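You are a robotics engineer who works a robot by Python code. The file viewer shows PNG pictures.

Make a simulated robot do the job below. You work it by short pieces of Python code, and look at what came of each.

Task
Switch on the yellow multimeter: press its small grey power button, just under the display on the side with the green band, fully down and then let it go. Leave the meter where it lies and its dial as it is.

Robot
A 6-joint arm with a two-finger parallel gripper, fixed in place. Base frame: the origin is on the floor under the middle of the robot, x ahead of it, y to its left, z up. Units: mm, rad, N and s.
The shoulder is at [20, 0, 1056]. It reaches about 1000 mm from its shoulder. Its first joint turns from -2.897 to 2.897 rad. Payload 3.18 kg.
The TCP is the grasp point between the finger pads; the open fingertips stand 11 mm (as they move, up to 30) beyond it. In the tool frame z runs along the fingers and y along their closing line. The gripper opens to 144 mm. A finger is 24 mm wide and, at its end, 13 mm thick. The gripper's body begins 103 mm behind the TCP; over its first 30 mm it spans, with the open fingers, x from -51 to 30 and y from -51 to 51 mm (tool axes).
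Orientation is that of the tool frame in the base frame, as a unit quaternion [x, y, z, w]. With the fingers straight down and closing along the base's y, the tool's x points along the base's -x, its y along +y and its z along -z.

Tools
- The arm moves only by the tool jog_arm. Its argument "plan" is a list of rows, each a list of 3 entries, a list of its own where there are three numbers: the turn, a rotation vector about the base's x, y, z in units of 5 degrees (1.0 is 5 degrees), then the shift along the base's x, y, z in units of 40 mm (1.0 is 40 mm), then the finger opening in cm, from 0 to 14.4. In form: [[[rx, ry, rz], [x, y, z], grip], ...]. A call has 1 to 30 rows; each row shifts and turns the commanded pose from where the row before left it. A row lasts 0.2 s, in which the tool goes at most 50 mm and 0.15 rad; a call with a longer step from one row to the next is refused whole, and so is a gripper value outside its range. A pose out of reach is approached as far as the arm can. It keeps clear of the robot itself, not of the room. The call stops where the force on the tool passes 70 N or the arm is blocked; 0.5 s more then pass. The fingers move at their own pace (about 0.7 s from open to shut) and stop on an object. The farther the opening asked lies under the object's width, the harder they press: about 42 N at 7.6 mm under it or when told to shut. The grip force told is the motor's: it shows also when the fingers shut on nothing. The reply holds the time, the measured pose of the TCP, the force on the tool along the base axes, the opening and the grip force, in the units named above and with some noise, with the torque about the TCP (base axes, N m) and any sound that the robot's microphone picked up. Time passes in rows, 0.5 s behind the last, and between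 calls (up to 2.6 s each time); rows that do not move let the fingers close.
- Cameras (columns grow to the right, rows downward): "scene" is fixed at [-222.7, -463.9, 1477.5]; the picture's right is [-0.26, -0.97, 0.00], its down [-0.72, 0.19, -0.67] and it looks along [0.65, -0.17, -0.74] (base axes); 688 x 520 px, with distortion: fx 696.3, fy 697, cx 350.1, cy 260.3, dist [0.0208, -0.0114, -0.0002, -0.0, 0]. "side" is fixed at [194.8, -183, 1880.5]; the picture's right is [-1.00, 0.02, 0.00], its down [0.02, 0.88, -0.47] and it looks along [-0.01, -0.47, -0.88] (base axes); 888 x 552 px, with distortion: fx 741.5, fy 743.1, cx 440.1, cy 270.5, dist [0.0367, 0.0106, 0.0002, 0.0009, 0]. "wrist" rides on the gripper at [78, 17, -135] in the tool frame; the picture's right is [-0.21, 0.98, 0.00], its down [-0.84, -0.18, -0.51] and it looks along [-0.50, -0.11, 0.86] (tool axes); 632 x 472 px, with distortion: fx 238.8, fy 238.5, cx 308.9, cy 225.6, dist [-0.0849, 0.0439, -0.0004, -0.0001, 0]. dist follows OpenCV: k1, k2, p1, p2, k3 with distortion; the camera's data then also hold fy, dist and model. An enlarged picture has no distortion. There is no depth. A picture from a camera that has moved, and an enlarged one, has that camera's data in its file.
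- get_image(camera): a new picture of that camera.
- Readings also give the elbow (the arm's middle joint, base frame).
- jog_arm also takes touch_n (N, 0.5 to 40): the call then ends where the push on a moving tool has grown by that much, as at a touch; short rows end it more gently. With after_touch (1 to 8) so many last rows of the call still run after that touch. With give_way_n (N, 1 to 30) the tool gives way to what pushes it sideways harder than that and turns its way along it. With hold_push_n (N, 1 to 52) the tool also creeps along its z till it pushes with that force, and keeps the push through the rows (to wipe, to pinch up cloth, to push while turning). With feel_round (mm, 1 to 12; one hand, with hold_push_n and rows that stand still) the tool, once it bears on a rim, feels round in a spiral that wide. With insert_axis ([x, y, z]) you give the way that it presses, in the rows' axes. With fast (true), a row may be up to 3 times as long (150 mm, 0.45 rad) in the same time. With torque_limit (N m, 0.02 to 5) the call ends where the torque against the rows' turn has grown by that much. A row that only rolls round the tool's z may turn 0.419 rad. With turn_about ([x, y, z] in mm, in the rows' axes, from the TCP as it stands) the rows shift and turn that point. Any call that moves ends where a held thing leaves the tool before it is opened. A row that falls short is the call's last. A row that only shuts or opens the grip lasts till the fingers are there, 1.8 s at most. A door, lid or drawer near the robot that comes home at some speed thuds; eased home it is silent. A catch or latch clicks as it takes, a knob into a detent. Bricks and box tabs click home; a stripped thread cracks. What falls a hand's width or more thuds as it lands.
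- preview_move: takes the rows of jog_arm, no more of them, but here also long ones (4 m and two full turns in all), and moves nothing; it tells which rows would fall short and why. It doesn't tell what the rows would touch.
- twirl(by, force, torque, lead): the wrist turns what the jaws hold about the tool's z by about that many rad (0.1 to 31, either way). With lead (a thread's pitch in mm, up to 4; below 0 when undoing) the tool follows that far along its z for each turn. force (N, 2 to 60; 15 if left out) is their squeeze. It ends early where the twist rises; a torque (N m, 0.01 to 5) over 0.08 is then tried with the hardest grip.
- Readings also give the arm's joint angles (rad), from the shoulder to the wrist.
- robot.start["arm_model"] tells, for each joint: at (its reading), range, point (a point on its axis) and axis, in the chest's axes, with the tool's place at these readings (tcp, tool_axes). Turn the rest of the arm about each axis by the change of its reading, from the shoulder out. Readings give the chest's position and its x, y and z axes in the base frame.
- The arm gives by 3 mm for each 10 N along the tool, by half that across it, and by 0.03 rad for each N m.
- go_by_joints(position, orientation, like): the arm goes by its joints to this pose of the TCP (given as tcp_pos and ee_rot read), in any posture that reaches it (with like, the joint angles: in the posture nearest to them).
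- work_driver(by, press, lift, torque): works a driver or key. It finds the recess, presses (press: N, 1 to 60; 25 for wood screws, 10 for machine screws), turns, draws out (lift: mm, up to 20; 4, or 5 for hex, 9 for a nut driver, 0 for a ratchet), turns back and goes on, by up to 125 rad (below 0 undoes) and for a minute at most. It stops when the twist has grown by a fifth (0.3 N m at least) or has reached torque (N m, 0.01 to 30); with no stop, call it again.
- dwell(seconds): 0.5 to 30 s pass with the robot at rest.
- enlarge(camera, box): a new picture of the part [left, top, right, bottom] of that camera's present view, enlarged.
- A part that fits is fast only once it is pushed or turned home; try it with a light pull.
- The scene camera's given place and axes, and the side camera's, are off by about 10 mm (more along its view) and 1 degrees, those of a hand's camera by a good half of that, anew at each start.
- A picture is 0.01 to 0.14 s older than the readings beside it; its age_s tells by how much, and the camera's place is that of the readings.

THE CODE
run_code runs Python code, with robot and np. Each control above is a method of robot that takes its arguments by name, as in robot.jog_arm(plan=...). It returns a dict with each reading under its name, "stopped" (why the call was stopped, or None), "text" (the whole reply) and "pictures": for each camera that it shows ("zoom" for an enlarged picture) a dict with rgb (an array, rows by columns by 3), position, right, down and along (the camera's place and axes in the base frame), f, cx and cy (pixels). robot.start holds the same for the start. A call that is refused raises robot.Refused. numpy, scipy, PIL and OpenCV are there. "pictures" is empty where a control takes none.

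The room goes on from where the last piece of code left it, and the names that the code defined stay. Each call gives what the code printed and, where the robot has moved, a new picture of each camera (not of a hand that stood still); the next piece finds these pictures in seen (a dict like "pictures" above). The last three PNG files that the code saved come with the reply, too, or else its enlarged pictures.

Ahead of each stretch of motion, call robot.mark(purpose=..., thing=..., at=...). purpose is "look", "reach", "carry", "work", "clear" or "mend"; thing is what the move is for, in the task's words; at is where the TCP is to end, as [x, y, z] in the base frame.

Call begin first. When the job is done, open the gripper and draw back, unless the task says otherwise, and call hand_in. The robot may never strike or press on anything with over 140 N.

Request:
begin()

```text
The code runs in /workdir/runs/start0.
clock: 0.0
tcp_pos: [95.5, -409.1, 995.4]
ee_rot: [0.0, 1.0, 0.001, 0.001]
force: [0.3, 1.2, 0.4]
wrist_torque: [0.03, -0.01, 0.01]
finger_gap: 144.0
finger_force: 0.0
joint angles: [1.386, 0.222, 0.0, 1.99, 0.0, 0.93, -1.386]
elbow: [40.5, -121.1, 1432.2]
chest position: [0.5, 0.2, 1056.4]
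chest axes: [[1.0, 0.0, 0.0], [0.0, 1.0, 0.0], [0.0, 0.0, 1.0]]
at 0 s; pictures: scene, wrist, side
```

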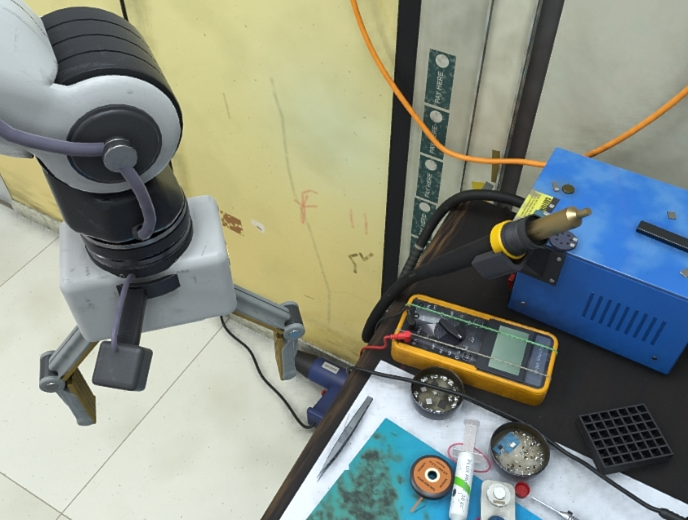

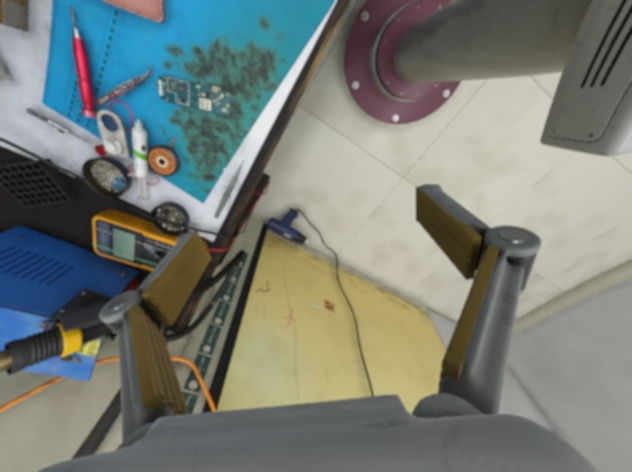

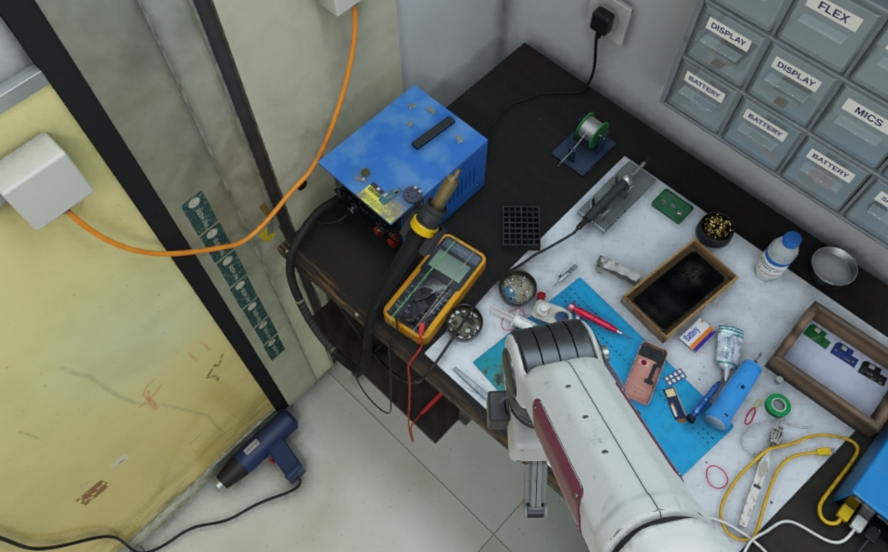

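```python
from PIL import Image
print(robot.start.keys())
print(robot.start['arm_model'])
a=robot.enlarge(camera='scene',box=[380,270,580,420])
b=robot.enlarge(camera='side',box=[370,220,510,350])
for n,r in (('a',a),('b',b)):
    p=r['pictures']['zoom']; print({k:v for k,v in p.items() if k!='rgb'},p['rgb'].shape)
    Image.fromarray(p['rgb']).save(n+'.png')
for k,p in robot.start['pictures'].items(): print(k,{k:v for k,v in p.items() if k!='rgb'})
```

```text
dict_keys(['stopped', 'text', 'clock', 'tcp_pos', 'ee_rot', 'force', 'wrist_torque', 'finger_gap', 'finger_force', 'joint angles', 'elbow', 'chest position', 'chest axes', 'pictures', 'arm_model'])
{'at': [1.38666, 0.22166, 0.0, 1.99037, 0.0, 0.92956, -1.38666], 'range': [[-2.86234, 2.86234], [-1.46608, 2.05949], [0.0, 0.0], [0.03491, 2.56563], [-2.86234, 2.86234], [-2.00713, 0.95993], [-3.00197, 3.00197]], 'point': [[20.0, 0.0, -168.4], [20.0, 0.0, 0.0], [24.8, -25.5, 115.2], [42.7, -121.7, 375.4], [62.7, -229.1, 341.7], [96.3, -409.4, 204.8], [96.3, -409.4, 134.8]], 'axis': [[0.0, 0.0, -1.0], [0.9831, 0.1832, 0.0], [0.0, 0.0, 0.0], [0.9831, 0.1832, 0.0], [0.1468, -0.7878, -0.5982], [0.9831, 0.1831, 0.0], [0.0, 0.0, -1.0]], 'slides': [False, False, False, False, False, False, False], 'tcp': [96.3, -409.4, -61.2], 'tool_axes': [[-1.0, 0.0, 0.0], [0.0, 1.0, 0.0], [0.0, 0.0, -1.0]]}
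{'position': array([-222.7, -463.9, 1477.5]), 'right': array([-0.2576, -0.9663,  0.    ]), 'down': array([-0.7184,  0.1915, -0.6688]), 'along': array([ 0.6462, -0.1723, -0.7435]), 'f': 2400.4, 'cx': -103.0, 'cy': -33.5, 'age_s': 0.035} (516, 688, 3)
{'position': array([ 194.8, -183. , 1880.5]), 'right': array([-0.9998,  0.0205,  0.    ]), 'down': array([ 0.0181,  0.883 , -0.4689]), 'along': array([-0.0096, -0.4688, -0.8832]), 'f': 3140.2, 'cx': 444.4, 'cy': 213.4, 'age_s': 0.034} (549, 888, 3)
scene {'position': array([-222.7, -463.9, 1477.5]), 'right': array([-0.2576, -0.9663,  0.    ]), 'down': array([-0.7184,  0.1915, -0.6688]), 'along': array([ 0.6462, -0.1723, -0.7435]), 'f': 696.3, 'cx': 350.1, 'cy': 260.3, 'fy': 697.0, 'dist': array([ 0.0208, -0.0114, -0.0002, -0.    ,  0.    ]), 'model': 'radial', 'age_s': 0.035}
wrist {'position': array([  17.1, -393.8, 1130.5]), 'right': array([ 2.080e-01,  9.781e-01, -3.000e-04]), 'down': array([ 0.8426, -0.179 ,  0.508 ]), 'along': array([ 0.4968, -0.106 , -0.8614]), 'f': 238.8, 'cx': 308.9, 'cy': 225.6, 'fy': 238.5, 'dist': array([-0.0849,  0.0439, -0.0004, -0.0001,  0.    ]), 'model': 'radial', 'age_s': 0.036}
side {'position': array([ 194.8, -183. , 1880.5]), 'right': array([-0.9998,  0.0205,  0.    ]), 'down': array([ 0.0181,  0.883 , -0.4689]), 'along': array([-0.0096, -0.4688, -0.8832]), 'f': 741.5, 'cx': 440.1, 'cy': 270.5, 'fy': 743.1, 'dist': array([0.0367, 0.0106, 0.0002, 0.0009, 0.    ]), 'model': 'radial', 'age_s': 0.034}
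at 0 s; pictures: a.png, b.png
```

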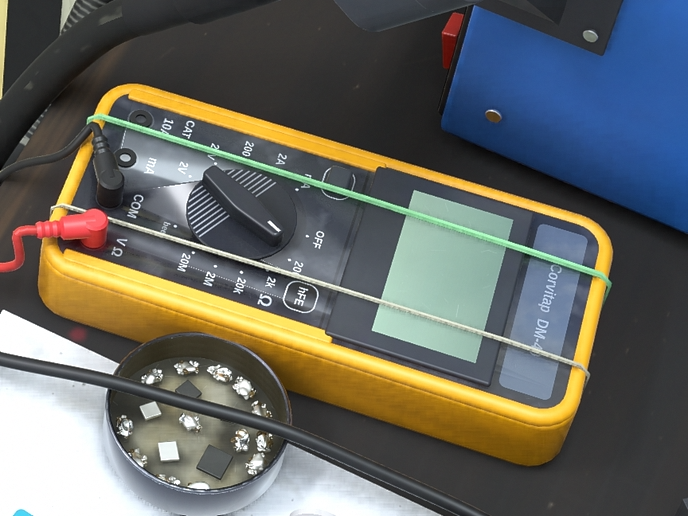

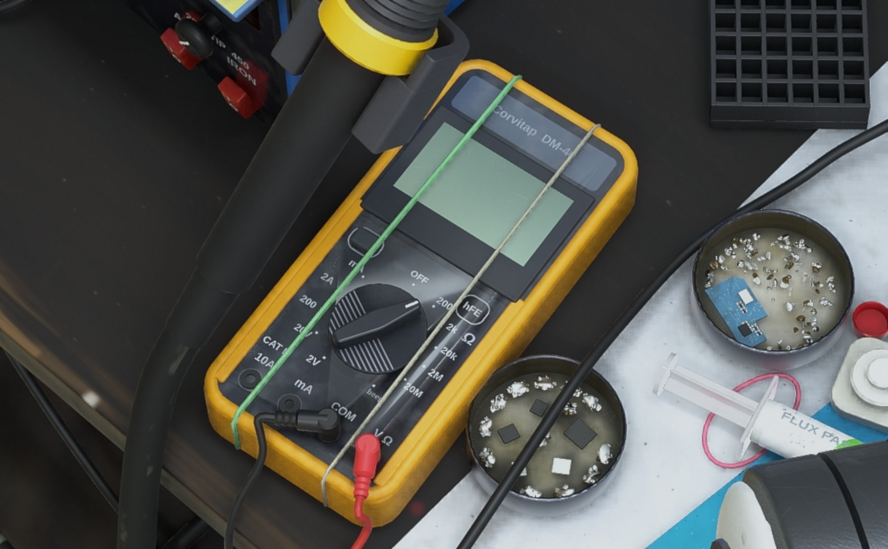

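```python
Z={}
def zoom(cam,box,name):
    r=robot.enlarge(camera=cam,box=box); p=r['pictures']['zoom']; Z[name]=p
    Image.fromarray(p['rgb']).save(name+'.png'); print(name,p['f'],p['cx'],p['cy'],p['rgb'].shape); return p
Z['a']=a['pictures']['zoom'];Z['b']=b['pictures']['zoom']
zoom('scene',[448,300,508,346],'c')
zoom('side',[426,257,486,297],'d');
```

```text
c 7817.2 -1090.9 -444.8 (516, 688, 3)
d 10210.5 225.3 185.2 (549, 888, 3)
at 0 s; pictures: c.png, d.png
```

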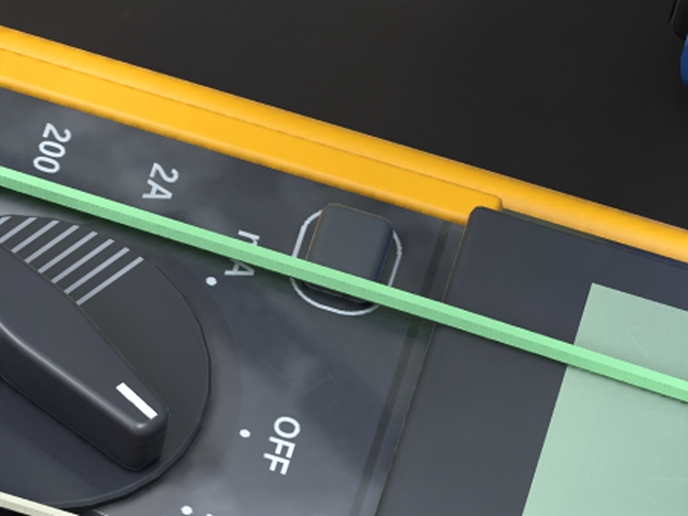

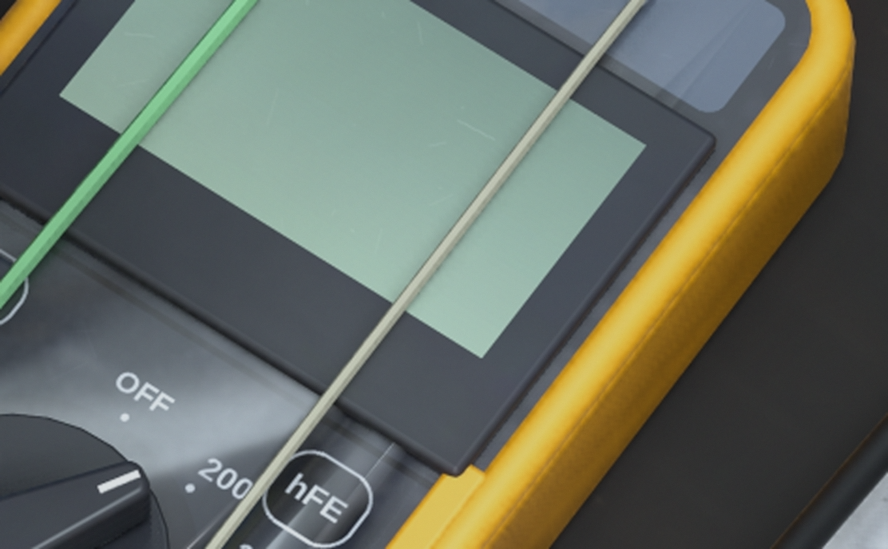

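```python
zoom('side',[392,257,452,297],'e');
zoom('scene',[400,170,640,400],'f');
zoom('side',[330,150,530,350],'g');
```

```text
e 10210.5 693.3 185.2 (549, 888, 3)
f 1565.1 -36.9 202.5 (516, 688, 3)
g 2043.0 471.8 330.8 (549, 888, 3)
at 0 s; pictures: e.png, f.png, g.png
```

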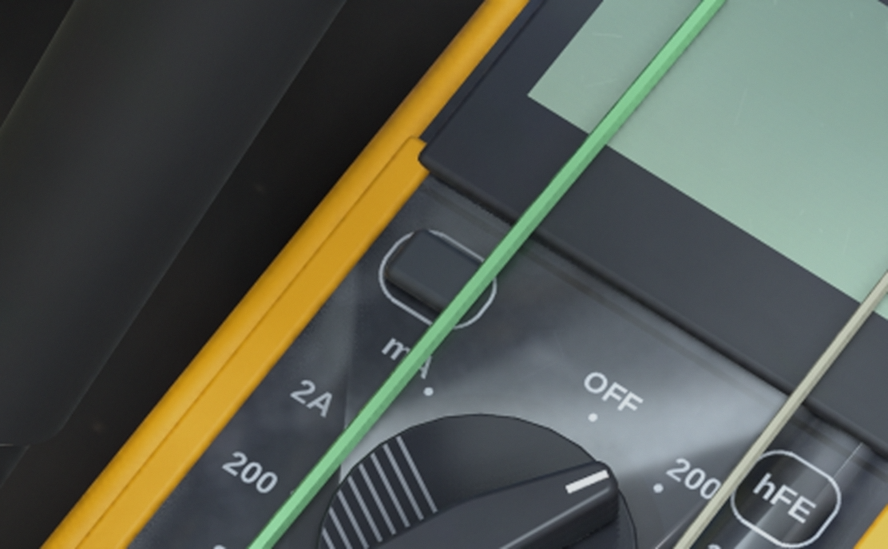

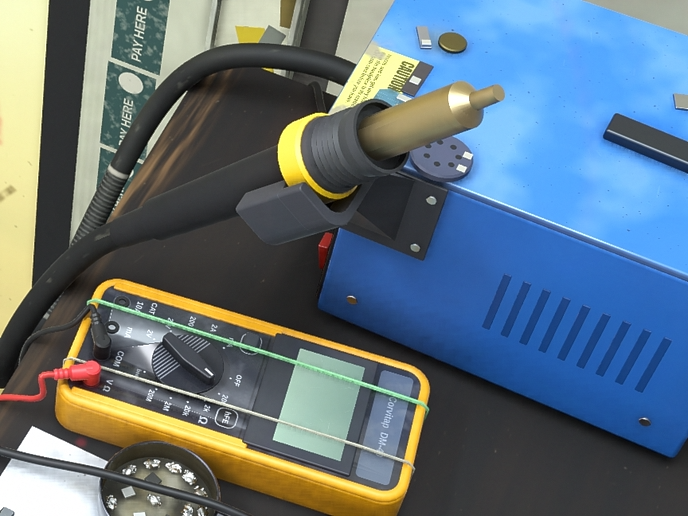

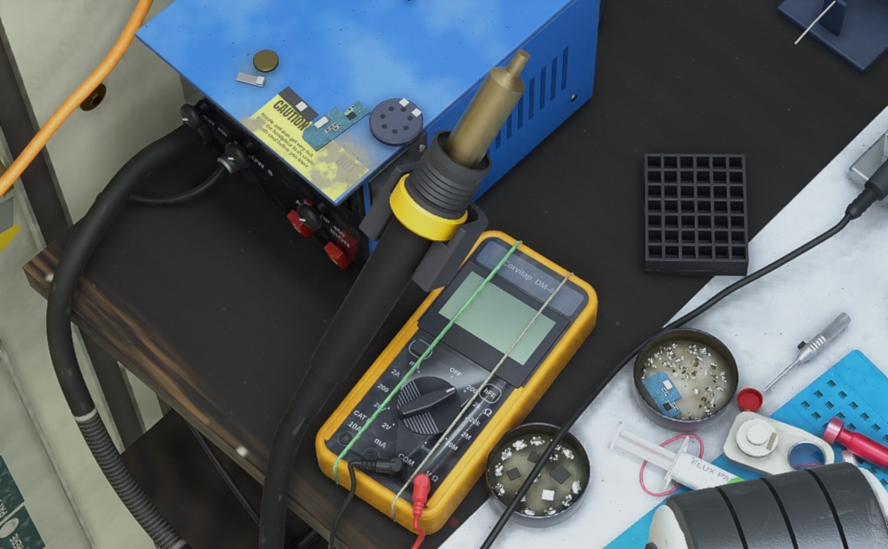

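```python
import cv2
def ray(p,u,v):
    if 'dist' in p:
        K=np.array([[p['f'],0,p['cx']],[0,p['fy'],p['cy']],[0,0,1]])
        x,y=cv2.undistortPoints(np.array([[[u,v]]],float),K,np.array(p['dist']))[0,0]
    else: x,y=(u-p['cx'])/p['f'],(v-p['cy'])/p['f']
    d=p['along']+x*p['right']+y*p['down']
    return np.array(p['position'],float),d/np.linalg.norm(d)
def tri(*rs):
    A=np.zeros((3,3));B=np.zeros(3)
    for o,d in rs:
        M=np.eye(3)-np.outer(d,d);A+=M;B+=M@o
    X=np.linalg.solve(A,B)
    return X,[np.linalg.norm(np.cross(X-o,d)) for o,d in rs]
def proj(p,X):
    X=np.atleast_2d(X)-p['position']
    c=np.stack([X@p['right'],X@p['down'],X@p['along']],1)
    if 'dist' in p:
        K=np.array([[p['f'],0,p['cx']],[0,p['fy'],p['cy']],[0,0,1]])
        return cv2.projectPoints(c,np.zeros(3),np.zeros(3),K,np.array(p['dist']))[0][:,0]
    return c[:,:2]/c[:,2:]*p['f']+[p['cx'],p['cy']]
pts={'btn':(('c',350,243),('e',436,269)),
'offdot':(('c',245,433),('e',593,417)),
'mAdot':(('c',211,281),('e',429,391)),
'lcdBL':(('c',593,284),('e',528,96)),
'lcdBR':(('a',372,329),('b',524,266)),
'lcdTR':(('a',476,363),('b',574,200)),
'lcdTL':(('a',514,220),('b',444,122)),
'dialmark':(('c',137,400),('e',587,482)),
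'hFE':(('a',301,296),('b',473,309)),
'10Ajack':(('a',140,119),('b',249,379)),
'redplug':(('a',93,220),('b',368,444)),
'wandtip':(('f',499,92),('g',523,54)),
'wandshoulder':(('f',467,103),('g',505,80)),
'wandring':(('f',310,155),('g',430,208)),
'disc':(('f',442,158),('g',396,121)),
'coin':(('f',452,42),('g',265,60)),
'holder_low':(('f',241,205),('g',425,289)),
'wandend':(('f',110,236),('g',330,365)),
'greenTop':(('a',607,277),('b',518,77)),
'greenBot':(('a',92,118),('b',235,419)),
}
P={}
for k,(m,n) in pts.items():
    X,e=tri(ray(Z[m[0]],*m[1:]),ray(Z[n[0]],*n[1:]));P[k]=X;print(k,X.round(1),np.round(e,1))
```

```text
btn [ 213.7 -735.   823. ] [1. 1.]
offdot [ 195.7 -716.6  820.1] [0.9 0.9]
mAdot [ 214.7 -720.3  820.2] [0.9 0.9]
lcdBL [ 202.6 -757.8  822.5] [0.8 0.8]
lcdBR [ 153.8 -722.   823.5] [1. 1.]
lcdTR [ 133.7 -749.7  823.1] [0.6 0.6]
lcdTL [ 182.7 -785.4  822.4] [0.6 0.6]
dialmark [ 196.5 -703.9  829.1] [1.1 1.1]
hFE [ 173.5 -705.7  820.5] [0.9 0.9]
10Ajack [ 257.6 -678.8  819.8] [0.9 0.9]
redplug [ 213.3 -646.6  830.6] [0.8 0.8]
wandtip [ 156.8 -785.2 1042.8] [1.1 1.1]
wandshoulder [ 165.8 -779.1 1029.5] [1.2 1.2]
wandring [ 205.2 -738.6  970.9] [0. 0.]
disc [ 224.1 -823.4  926.6] [0.4 0.4]
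coin [ 298.4 -866.   927.3] [0.4 0.4]
holder_low [ 208.9 -709.8  940.1] [1.9 1.9]
wandend [ 259.2 -679.   884.1] [12.1 12.1]
greenTop [ 153.4 -805.   822.7] [0.7 0.7]
greenBot [ 262.7 -662.9  819.2] [1. 1.]
at 0 s; pictures: none, as the robot has not moved
```

```python
zoom('wrist',[80,180,220,290],'h');
zoom('wrist',[0,220,240,400],'i');
zoom('scene',[0,180,340,440],'j');
```

```text
h 982.4 991.5 195.2 (472, 632, 3)
i 602.2 799.0 14.3 (472, 632, 3)
j 1384.5 698.6 159.4 (516, 688, 3)
at 0 s; pictures: h.png, i.png, j.png
```

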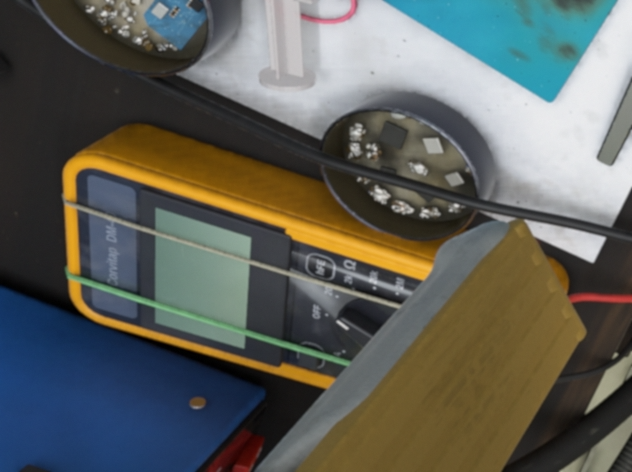

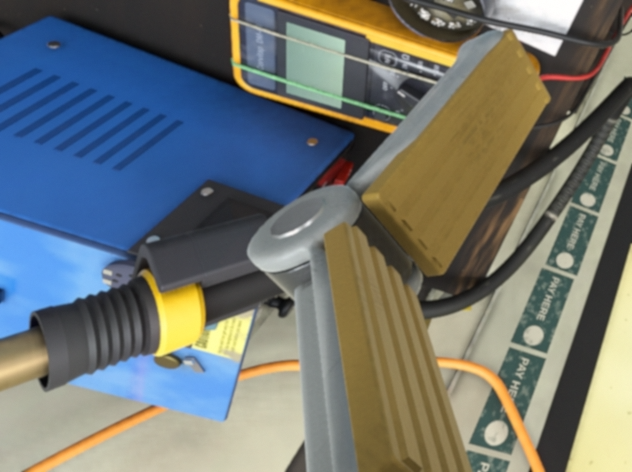

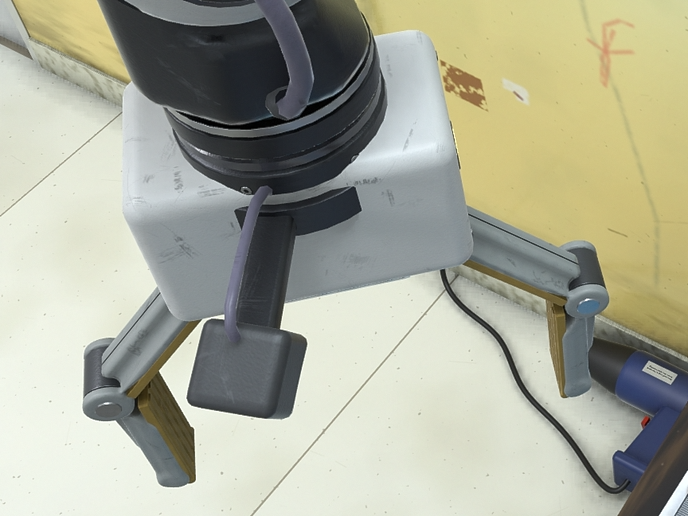

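```python
zoom('scene',[255,310,325,390],'k');
zoom('wrist',[395,170,505,290],'l');
zoom('scene',[40,360,120,435],'m');
```

```text
k 4497.6 731.7 -320.6 (516, 688, 3)
l 901.6 -234.2 218.4 (472, 632, 3)
m 4806.0 2201.6 -685.1 (516, 688, 3)
at 0 s; pictures: k.png, l.png, m.png
```

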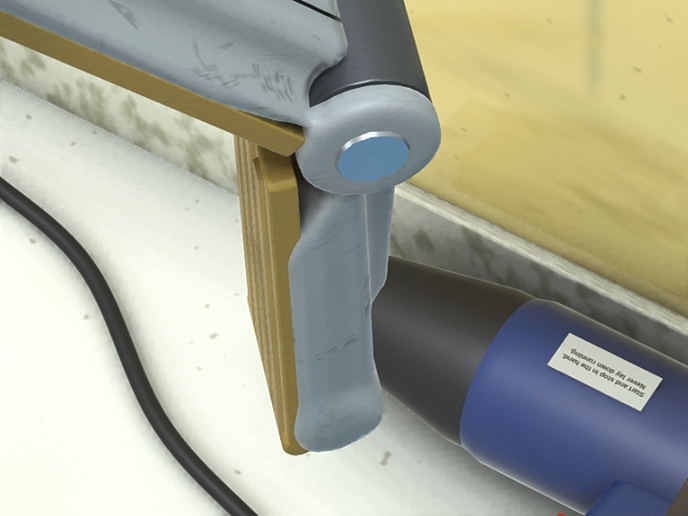

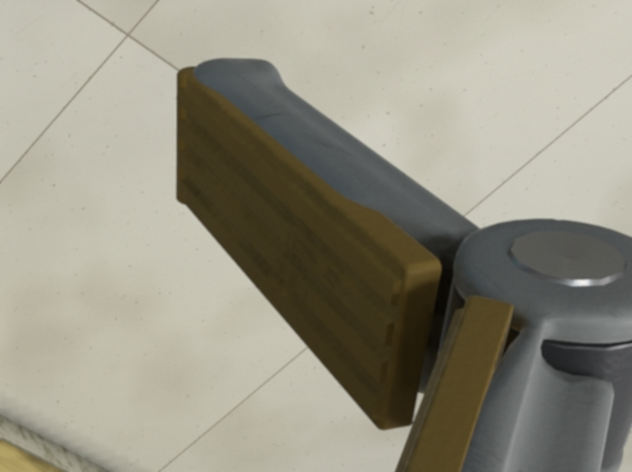

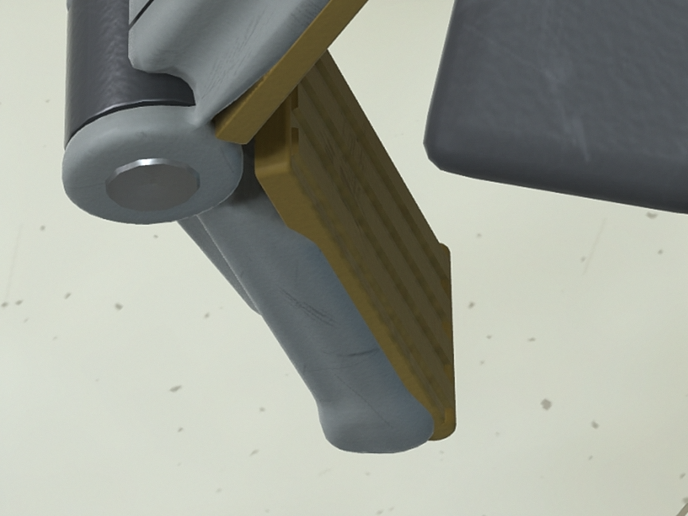

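```python
zoom('side',[470,370,600,530],'n');
zoom('wrist',[165,220,225,275],'o');
zoom('side',[395,190,465,260],'p');
```

```text
n 2567.1 116.5 -342.8 (549, 888, 3)
o 1988.6 1285.4 47.5 (472, 632, 3)
p 5832.9 523.5 631.5 (549, 888, 3)
at 0 s; pictures: n.png, o.png, p.png
```

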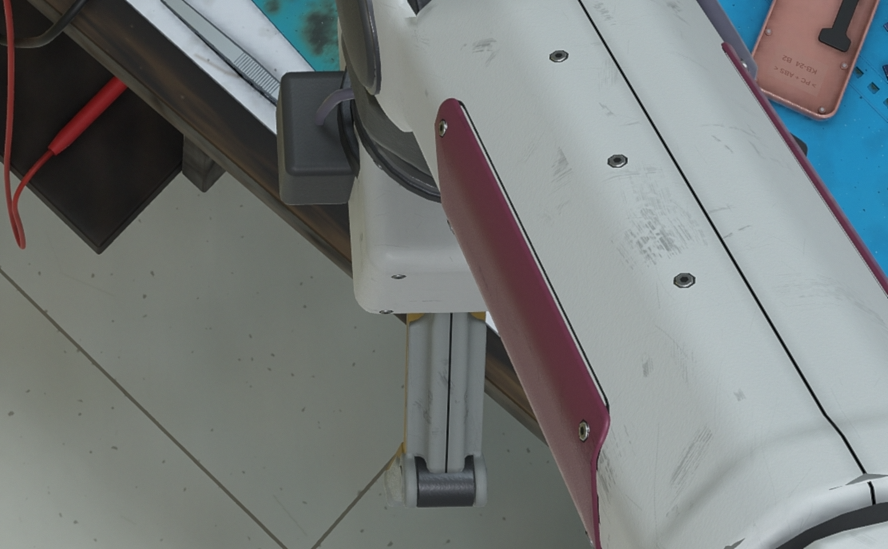

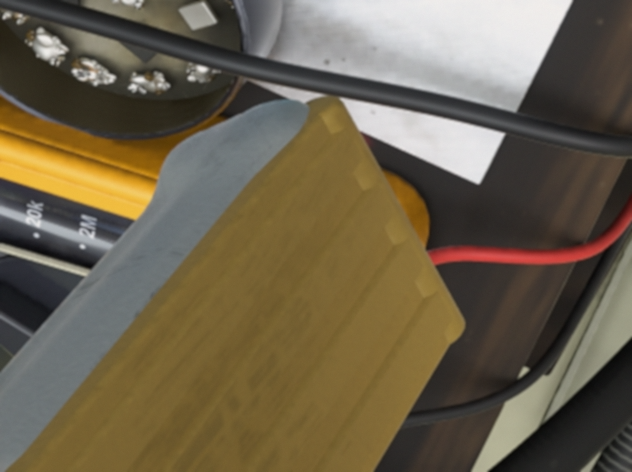

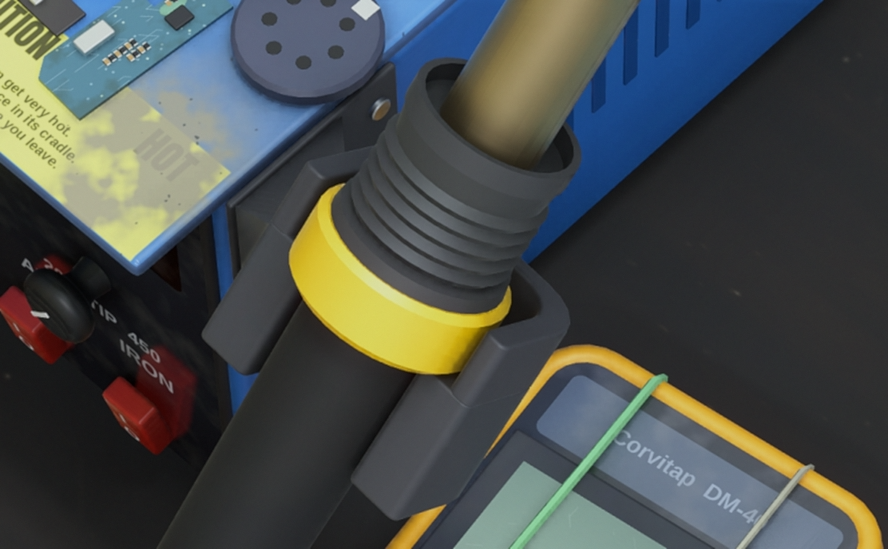

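```python
zoom('scene',[460,200,600,290],'q');
zoom('wrist',[88,205,168,275],'r');
zoom('wrist',[0,290,120,390],'s');
```

```text
q 3435.8 -542.0 333.1 (516, 688, 3)
r 1543.5 1527.6 138.1 (472, 632, 3)
s 1064.0 1450.0 -291.6 (472, 632, 3)
at 0 s; pictures: q.png, r.png, s.png
```

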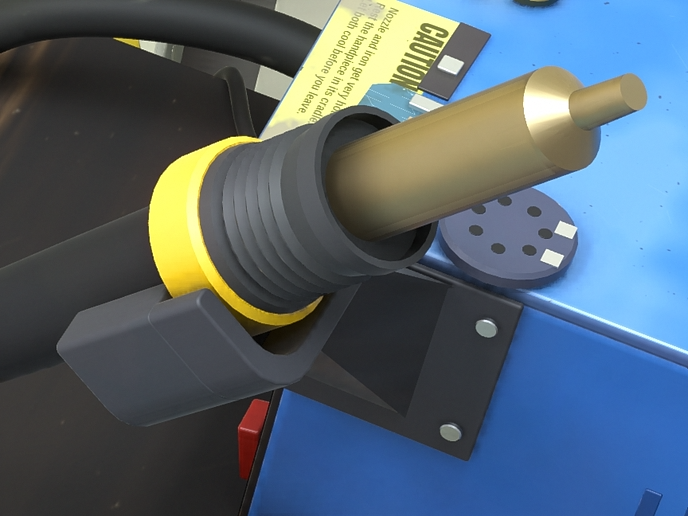

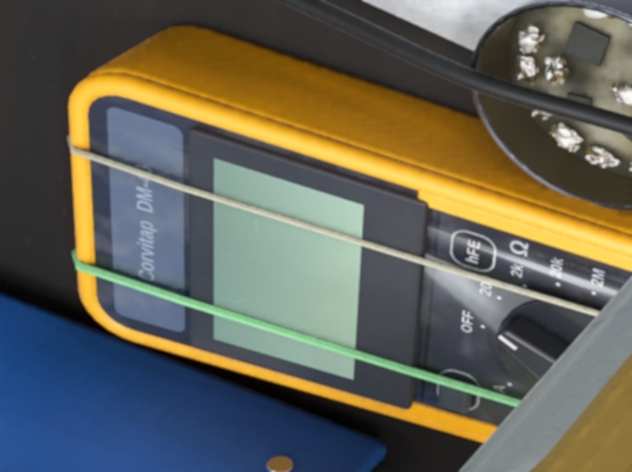

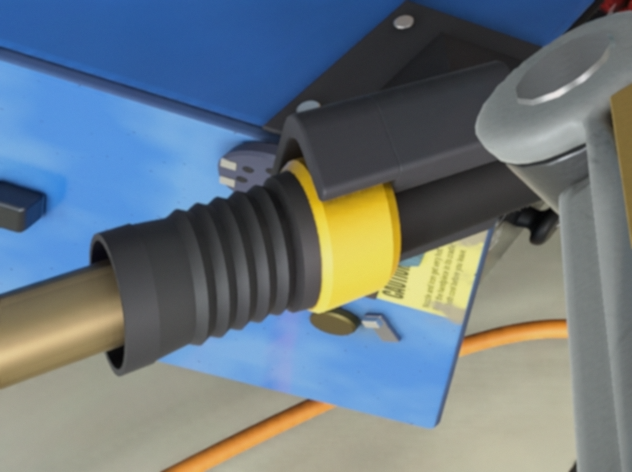

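```python
from scipy.spatial.transform import Rotation as Ro
from scipy.optimize import least_squares
S=robot.start
camof={'a':'scene','c':'scene','f':'scene','j':'scene','k':'scene','m':'scene','q':'scene','b':'side','d':'side','e':'side','g':'side','n':'side','p':'side','h':'wrist','i':'wrist','l':'wrist','o':'wrist','r':'wrist','s':'wrist'}
pose0=(np.array([96.0,-409.3,995.1]),Ro.from_quat(S['ee_rot']).as_matrix())
poseof={k:pose0 for k in camof}
obs={
'btn':[('c',350,243),('e',436,269)],
'offdot':[('c',245,433),('e',593,417),('r',483,326)],
'mAdot':[('c',211,281),('e',429,391),('r',510,384)],
'lcdBL':[('c',593,284),('e',528,96),('r',353.5,379.5)],
'lcdBR':[('a',372,329),('d',482,357),('r',363.5,205)],
'lcdTR':[('a',476,363),('d',646,146),('r',214,158)],
'lcdTL':[('a',514,220),('b',444,122),('r',214,340)],
'dialmark':[('c',137,400),('e',587,482),('r',508,343)],
'hFE':[('a',301,296),('d',317,499),('r',473,251)],
'10Ajack':[('a',140,119),('b',249,379)],
'wandtip':[('f',499,92),('g',523,54)],
'coin':[('f',452,42),('g',265,60),('s',334,323)],
'disc':[('f',442,158),('g',396,121)],
'screwlow':[('a',493,116),('r',280,465)],
'screwb':[('q',451,432),('s',403,22)],
'screwt':[('q',486,328),('p',381,109)],
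'holdtop':[('q',203,292),('p',497,333),('s',325,195)],
'holdlow':[('q',60,348),('p',358,482)],
'holdlow2':[('q',135,425),('p',400,519),('s',500,62)],
}
toolobs=[('k',291,453,[12,-72,11]),('m',452,436,[12,72,11]),('m',447,246,[-12,72,11]),('l',180,70,[12,72,11]),('l',179,201,[-12,72,11]),('o',338,97,[12,-72,11]),('o',466,330,[-12,-72,11])]
cams=['scene','side','wrist']
def corr(name,x):
    p=dict(Z[name]);i=cams.index(camof[name]);t=x[6*i:6*i+3];w=x[6*i+3:6*i+6]
    if i==2:
        R=poseof[name][1];t=R@t;w=R@w
    Q=Ro.from_rotvec(w).as_matrix()
    p['position']=p['position']+t
    for k in('right','down','along'):p[k]=Q@p[k]
    return p
def BA():
    keys=list(obs)
    X0=[tri(*[ray(Z[n],u,v) for n,u,v in obs[k]])[0] for k in keys]
    def res(x):
        r=[]
        for i,(st,sr) in enumerate(((8,.012),(8,.012),(4,.007))):
            r+=list(x[6*i:6*i+3]/st)+list(x[6*i+3:6*i+6]/sr)
        C={n:corr(n,x) for n in camof}
        for j,k in enumerate(keys):
            X=x[18+3*j:21+3*j]
            for n,u,v in obs[k]:
                o,d=ray(C[n],u,v);r+=list(np.cross(X-o,d)/(1.5 if k.startswith('hold') else .4))
        for n,u,v,T in toolobs:
            X=poseof[n][0]+poseof[n][1]@np.array(T,float);o,d=ray(C[n],u,v);r+=list(np.cross(X-o,d)/.8)
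        return np.array(r)
    s=least_squares(res,np.r_[np.zeros(18),np.ravel(X0)],loss='soft_l1',x_scale='jac')
    return s.x[:18],{k:s.x[18+3*j:21+3*j] for j,k in enumerate(keys)},s
xc,P,s=BA()
print(s.cost,xc.reshape(3,6).round(3)); print(s.fun[-21:].reshape(-1,3).round(1))
u_=P['lcdTL']-P['lcdBL']+P['lcdTR']-P['lcdBR'];u_[2]=0;u_/=np.linalg.norm(u_);r_=np.cross(u_,[0,0,1]);M=np.stack([r_,u_,[0,0,1]],1)
print(r_,u_)
for k in P: print(k,P[k].round(1),((P[k]-P['btn'])@M).round(1))
```

```text
20.881643027256615 [[ 4.2190e+00  6.5310e+00 -1.0530e+01  2.0000e-03  8.0000e-03 -1.0000e-03]
 [ 1.4500e-01 -1.1380e+00 -4.0750e+00  1.0000e-02 -6.0000e-03  7.0000e-03]
 [-1.6900e+00  3.4370e+00  1.2065e+01 -3.0000e-03 -0.0000e+00  8.0000e-03]]
[[-0.4 -0.  -0.3]
 [ 0.4  0.7  0.4]
 [ 0.3 -0.2  0.1]
 [-0.1  0.3  0. ]
 [-0.   0.  -0. ]
 [-0.3 -0.3  0. ]
 [-0.2 -0.3  0.1]]
[-0.81318528  0.58200489  0.        ] [-0.58200489 -0.81318528  0.        ]
btn [ 224.4 -735.8  790.1] [0. 0. 0.]
offdot [ 205.8 -717.1  787.2] [26.  -4.5 -2.9]
mAdot [ 225.3 -720.8  787.2] [  7.9 -12.8  -2.9]
lcdBL [ 213.3 -759.4  789.2] [-4.7 25.6 -0.9]
lcdBR [ 163.4 -723.   789.9] [57.1 25.1 -0.3]
lcdTR [ 142.9 -751.3  789.3] [57.3 60.  -0.8]
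lcdTL [ 193.1 -787.9  788.9] [-4.9 60.5 -1.3]
dialmark [ 206.5 -703.9  797.2] [ 33.1 -15.6   7.1]
hFE [ 183.2 -705.9  787.5] [50.9 -0.4 -2.6]
10Ajack [ 268.7 -677.9  787.8] [ -2.4 -72.9  -2.3]
wandtip [ 165.6 -786.2 1018.9] [ 18.5  75.1 228.8]
coin [ 311.1 -869.7  897.3] [-148.4   58.4  107.2]
disc [ 235.  -826.2  897.1] [-61.3  67.3 107. ]
screwlow [ 238.1 -800.9  786.6] [-49.   45.   -3.5]
screwb [ 220.5 -816.3  847.3] [-43.6  67.7  57.2]
screwt [ 220.6 -816.5  883.9] [-43.9  67.8  93.7]
holdtop [ 198.2 -727.5  945. ] [ 26.2   8.4 154.9]
holdlow [ 224.4 -713.5  904.7] [ 12.9 -18.2 114.6]
holdlow2 [ 214.3 -728.1  885.3] [12.7 -0.5 95.1]
at 0 s; pictures: none, as the robot has not moved
```

```python
save=toolobs; toolobs=[]
x2,P2,s2=BA();print(s2.cost,x2.reshape(3,6).round(3),P2['btn'])
for k in P2: print(k,((P2[k]-P2['btn'])@M).round(1))
toolobs=save
R0=pose0[1]
for n,u,v,T in toolobs:
    o,d=ray(Z[n],u,v);o=R0.T@(o-pose0[0]);d=R0.T@d
    t=(T[1]-o[1])/d[1];print(n,T,(o+t*d).round(1))
print(R0.T@(tri(ray(Z['k'],291,453),ray(Z['o'],338,97))[0]-pose0[0]))
print(R0.T@(tri(ray(Z['m'],452,436),ray(Z['l'],180,70))[0]-pose0[0]))
```

```text
15.62604495355507 [[ 1.337e+00  3.551e+00 -2.373e+00 -2.000e-03  5.000e-03  4.000e-03]
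 [-1.287e+00 -1.714e+00  7.560e-01  5.000e-03 -3.000e-03  1.000e-02]
 [ 1.100e-02 -3.930e-01 -3.830e-01  1.000e-03  1.000e-03  4.000e-03]] [ 221.80752877 -737.05654601  806.99355012]
btn [0. 0. 0.]
offdot [25.7 -4.3 -3. ]
mAdot [  7.9 -12.6  -2.9]
lcdBL [-4.7 25.4 -0.8]
lcdBR [56.4 25.1 -0.4]
lcdTR [56.5 59.8 -0.8]
lcdTL [-5. 60. -1.]
dialmark [ 32.9 -15.3   6.8]
hFE [50.4 -0.1 -2.8]
10Ajack [ -2.1 -72.3  -2.6]
wandtip [ 17.6  74.4 225.4]
coin [-147.3   56.9  106.6]
disc [-61.1  66.2 106. ]
screwlow [-48.8  44.3  -3.2]
screwb [-43.5  66.8  56.8]
screwt [-43.9  66.8  92.8]
holdtop [ 25.9   8.1 152.9]
holdlow [ 12.7 -18.2 112.5]
holdlow2 [12.4 -0.6 93.7]
k [12, -72, 11] [ 101.5  -72.  -142.9]
m [12, 72, 11] [-4.7 72.  26. ]
m [-12, 72, 11] [-31.1  72.   26. ]
l [12, 72, 11] [10.1 72.   8. ]
l [-12, 72, 11] [-15.2  72.    7.2]
o [12, -72, 11] [ 15.3 -72.   -6.7]
o [-12, -72, 11] [ -8.  -72.   -6.3]
[  9.17183495 -79.74966192   3.96721624]
[ 23.02218569  61.3662327  -18.29814141]
at 0 s; pictures: none, as the robot has not moved
```

```python
th=np.radians(47);ez=np.array([0,0,1.])
tz=-r_*np.sin(th)-ez*np.cos(th);tx=r_*np.cos(th)-ez*np.sin(th);ty=np.cross(tz,tx)
Rg=np.stack([tx,ty,tz],1)
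corner=np.array([12,0,29.])
B0=np.array([223,-736,798.])
goal=B0+65*r_+65*ez-Rg@corner
def rows(p0,R0,p1,R1,n,grip):
    w=Ro.from_matrix(R1@R0.T).as_rotvec();t=np.linspace(0,1,n+1);s=np.diff(3*t**2-2*t**3)
    return [[list(map(float,w*k/np.radians(5))),list(map(float,(p1-p0)*k/40)),grip] for k in s]
plan=rows(np.array(S['tcp_pos']),R0,goal,Rg,12,0)
print(goal,max(np.linalg.norm(r[0]) for r in plan)*.0873,max(np.linalg.norm(r[1]) for r in plan)*40)
print(robot.preview_move(plan=plan)['text'])
```

```text
[ 159.55099297 -690.58890705  891.55419686] 0.12601599328583624 37.9941495956684
every row is in reach
at 0 s; pictures: scene, wrist, side
```

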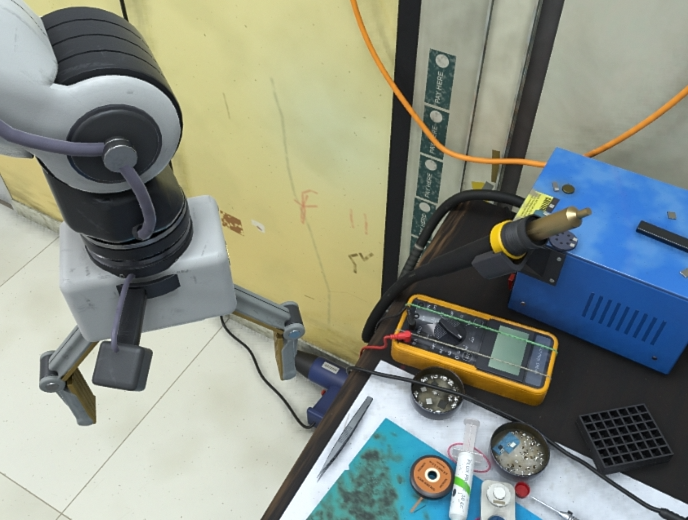

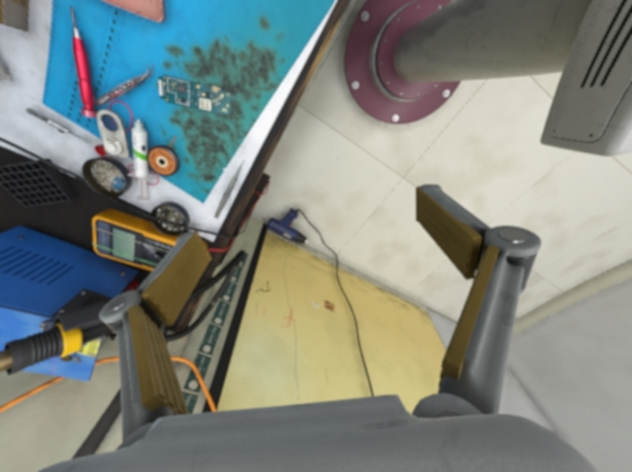

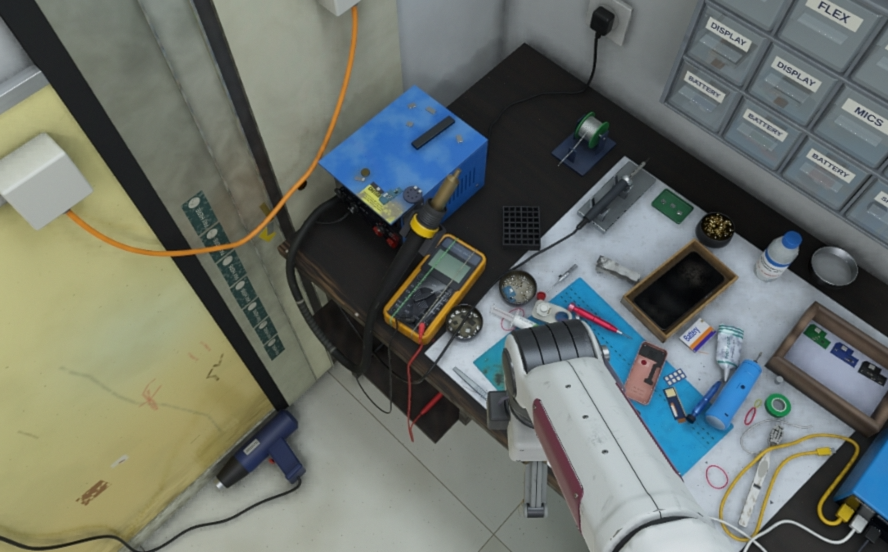

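```python
robot.mark(purpose='reach',thing='power button of the yellow multimeter',at=goal.tolist())
r1=robot.jog_arm(plan=plan);print(r1['text'])
def zz(cam,box,name):
    r=robot.enlarge(camera=cam,box=box); p=r['pictures']['zoom']; Z[name]=p
    Image.fromarray(p['rgb']).save(name+'.png');camof[name]=cam;poseof[name]=curpose;return r
curpose=(np.array(r1['tcp_pos']),Ro.from_quat(r1['ee_rot']).as_matrix())
print(proj(r1['pictures']['wrist'],B0) if 'wrist' in r1['pictures'] else r1['pictures'].keys())
```

```text
clock: 3.0
tcp_pos: [158.5, -691.9, 891.7]
ee_rot: [0.281, 0.874, -0.122, 0.377]
force: [-0.6, -0.7, 0.9]
wrist_torque: [-0.01, 0.0, 0.01]
finger_gap: 0.0
finger_force: 32.5
joint angles: [1.602, 0.836, 0.0, 1.543, 1.286, 0.681, -2.005]
elbow: [9.0, -317.2, 1293.6]
joints allow a turn about the tool's z of: [4.887, -0.873]
chest position: [0.5, 0.2, 1056.4]
chest axes: [[1.0, 0.0, 0.0], [0.0, 1.0, 0.0], [0.0, 0.0, 1.0]]
dict_keys([])
at 3 s; pictures: scene, wrist, side
```

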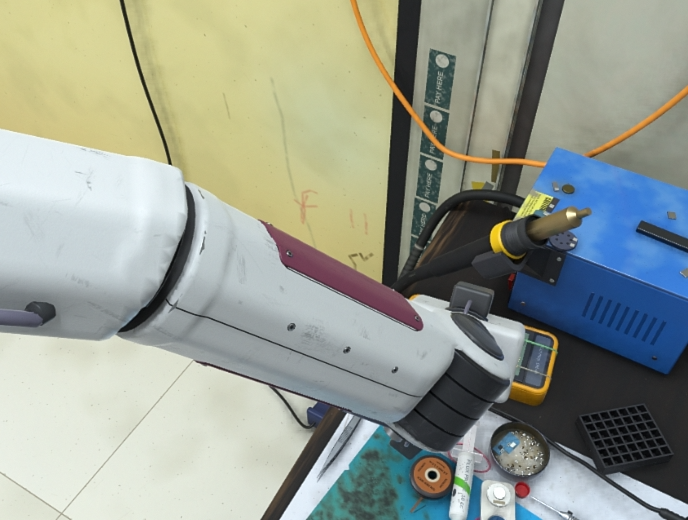

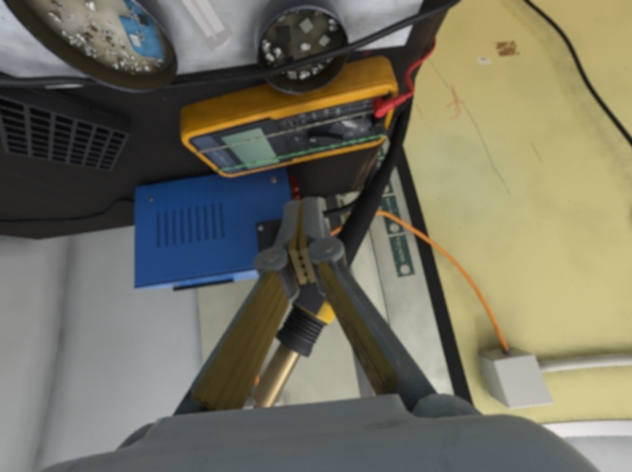

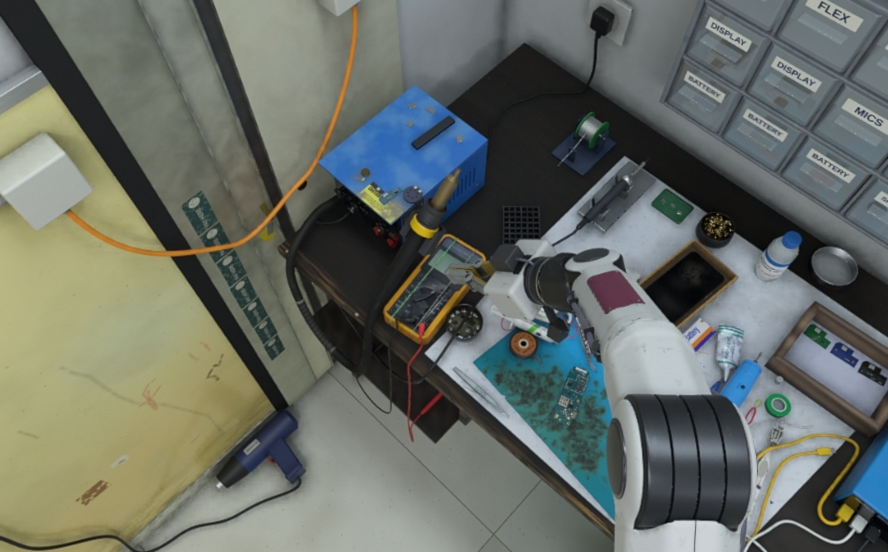

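```python
q=zz('wrist',[215,105,345,185],'w1');print(q['text'])
zz('wrist',[270,180,340,235],'w2')
zz('side',[410,250,480,300],'s1');
```

```text
4.73 times; it has an f, cx and cy of its own
at 3 s; pictures: w1.png, w2.png, s1.png
```

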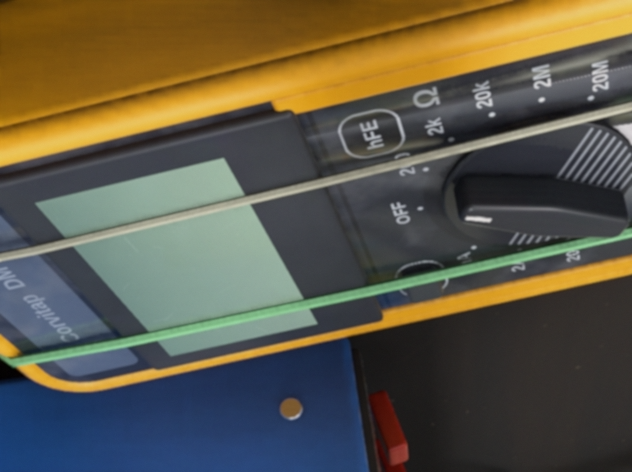

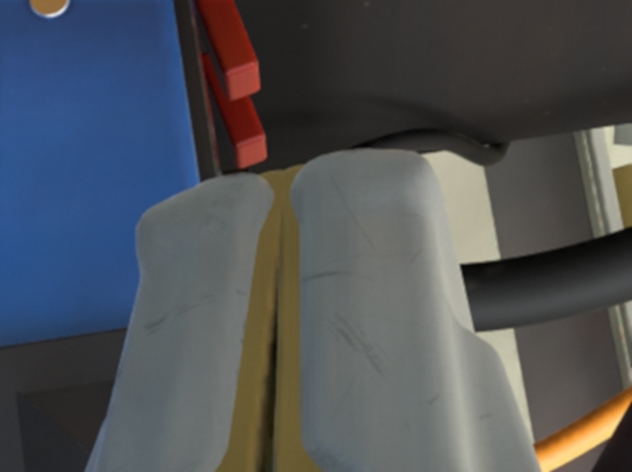

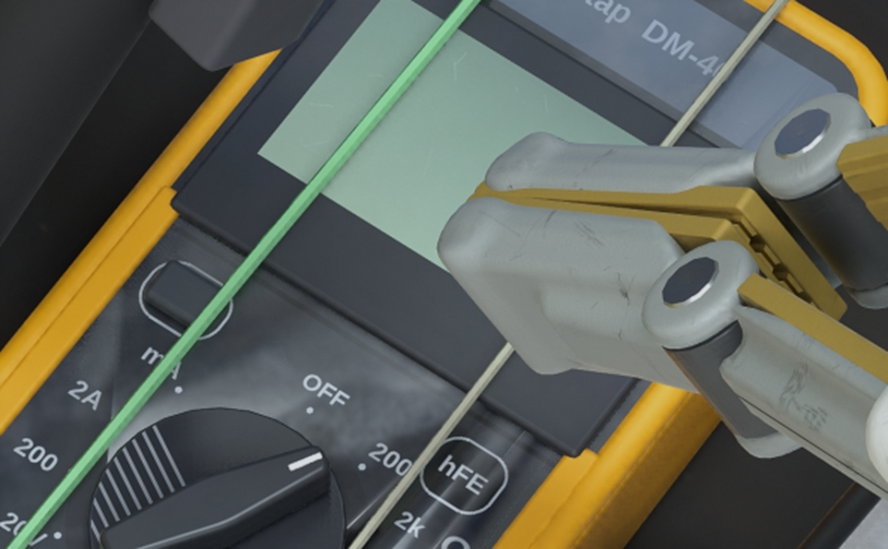

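```python
zz('wrist',[240,185,360,285],'w3')
zz('wrist',[280,135,325,170],'w4')
zz('wrist',[130,150,350,350],'w5');
```

```text
at 3 s; pictures: w3.png, w4.png, w5.png
```

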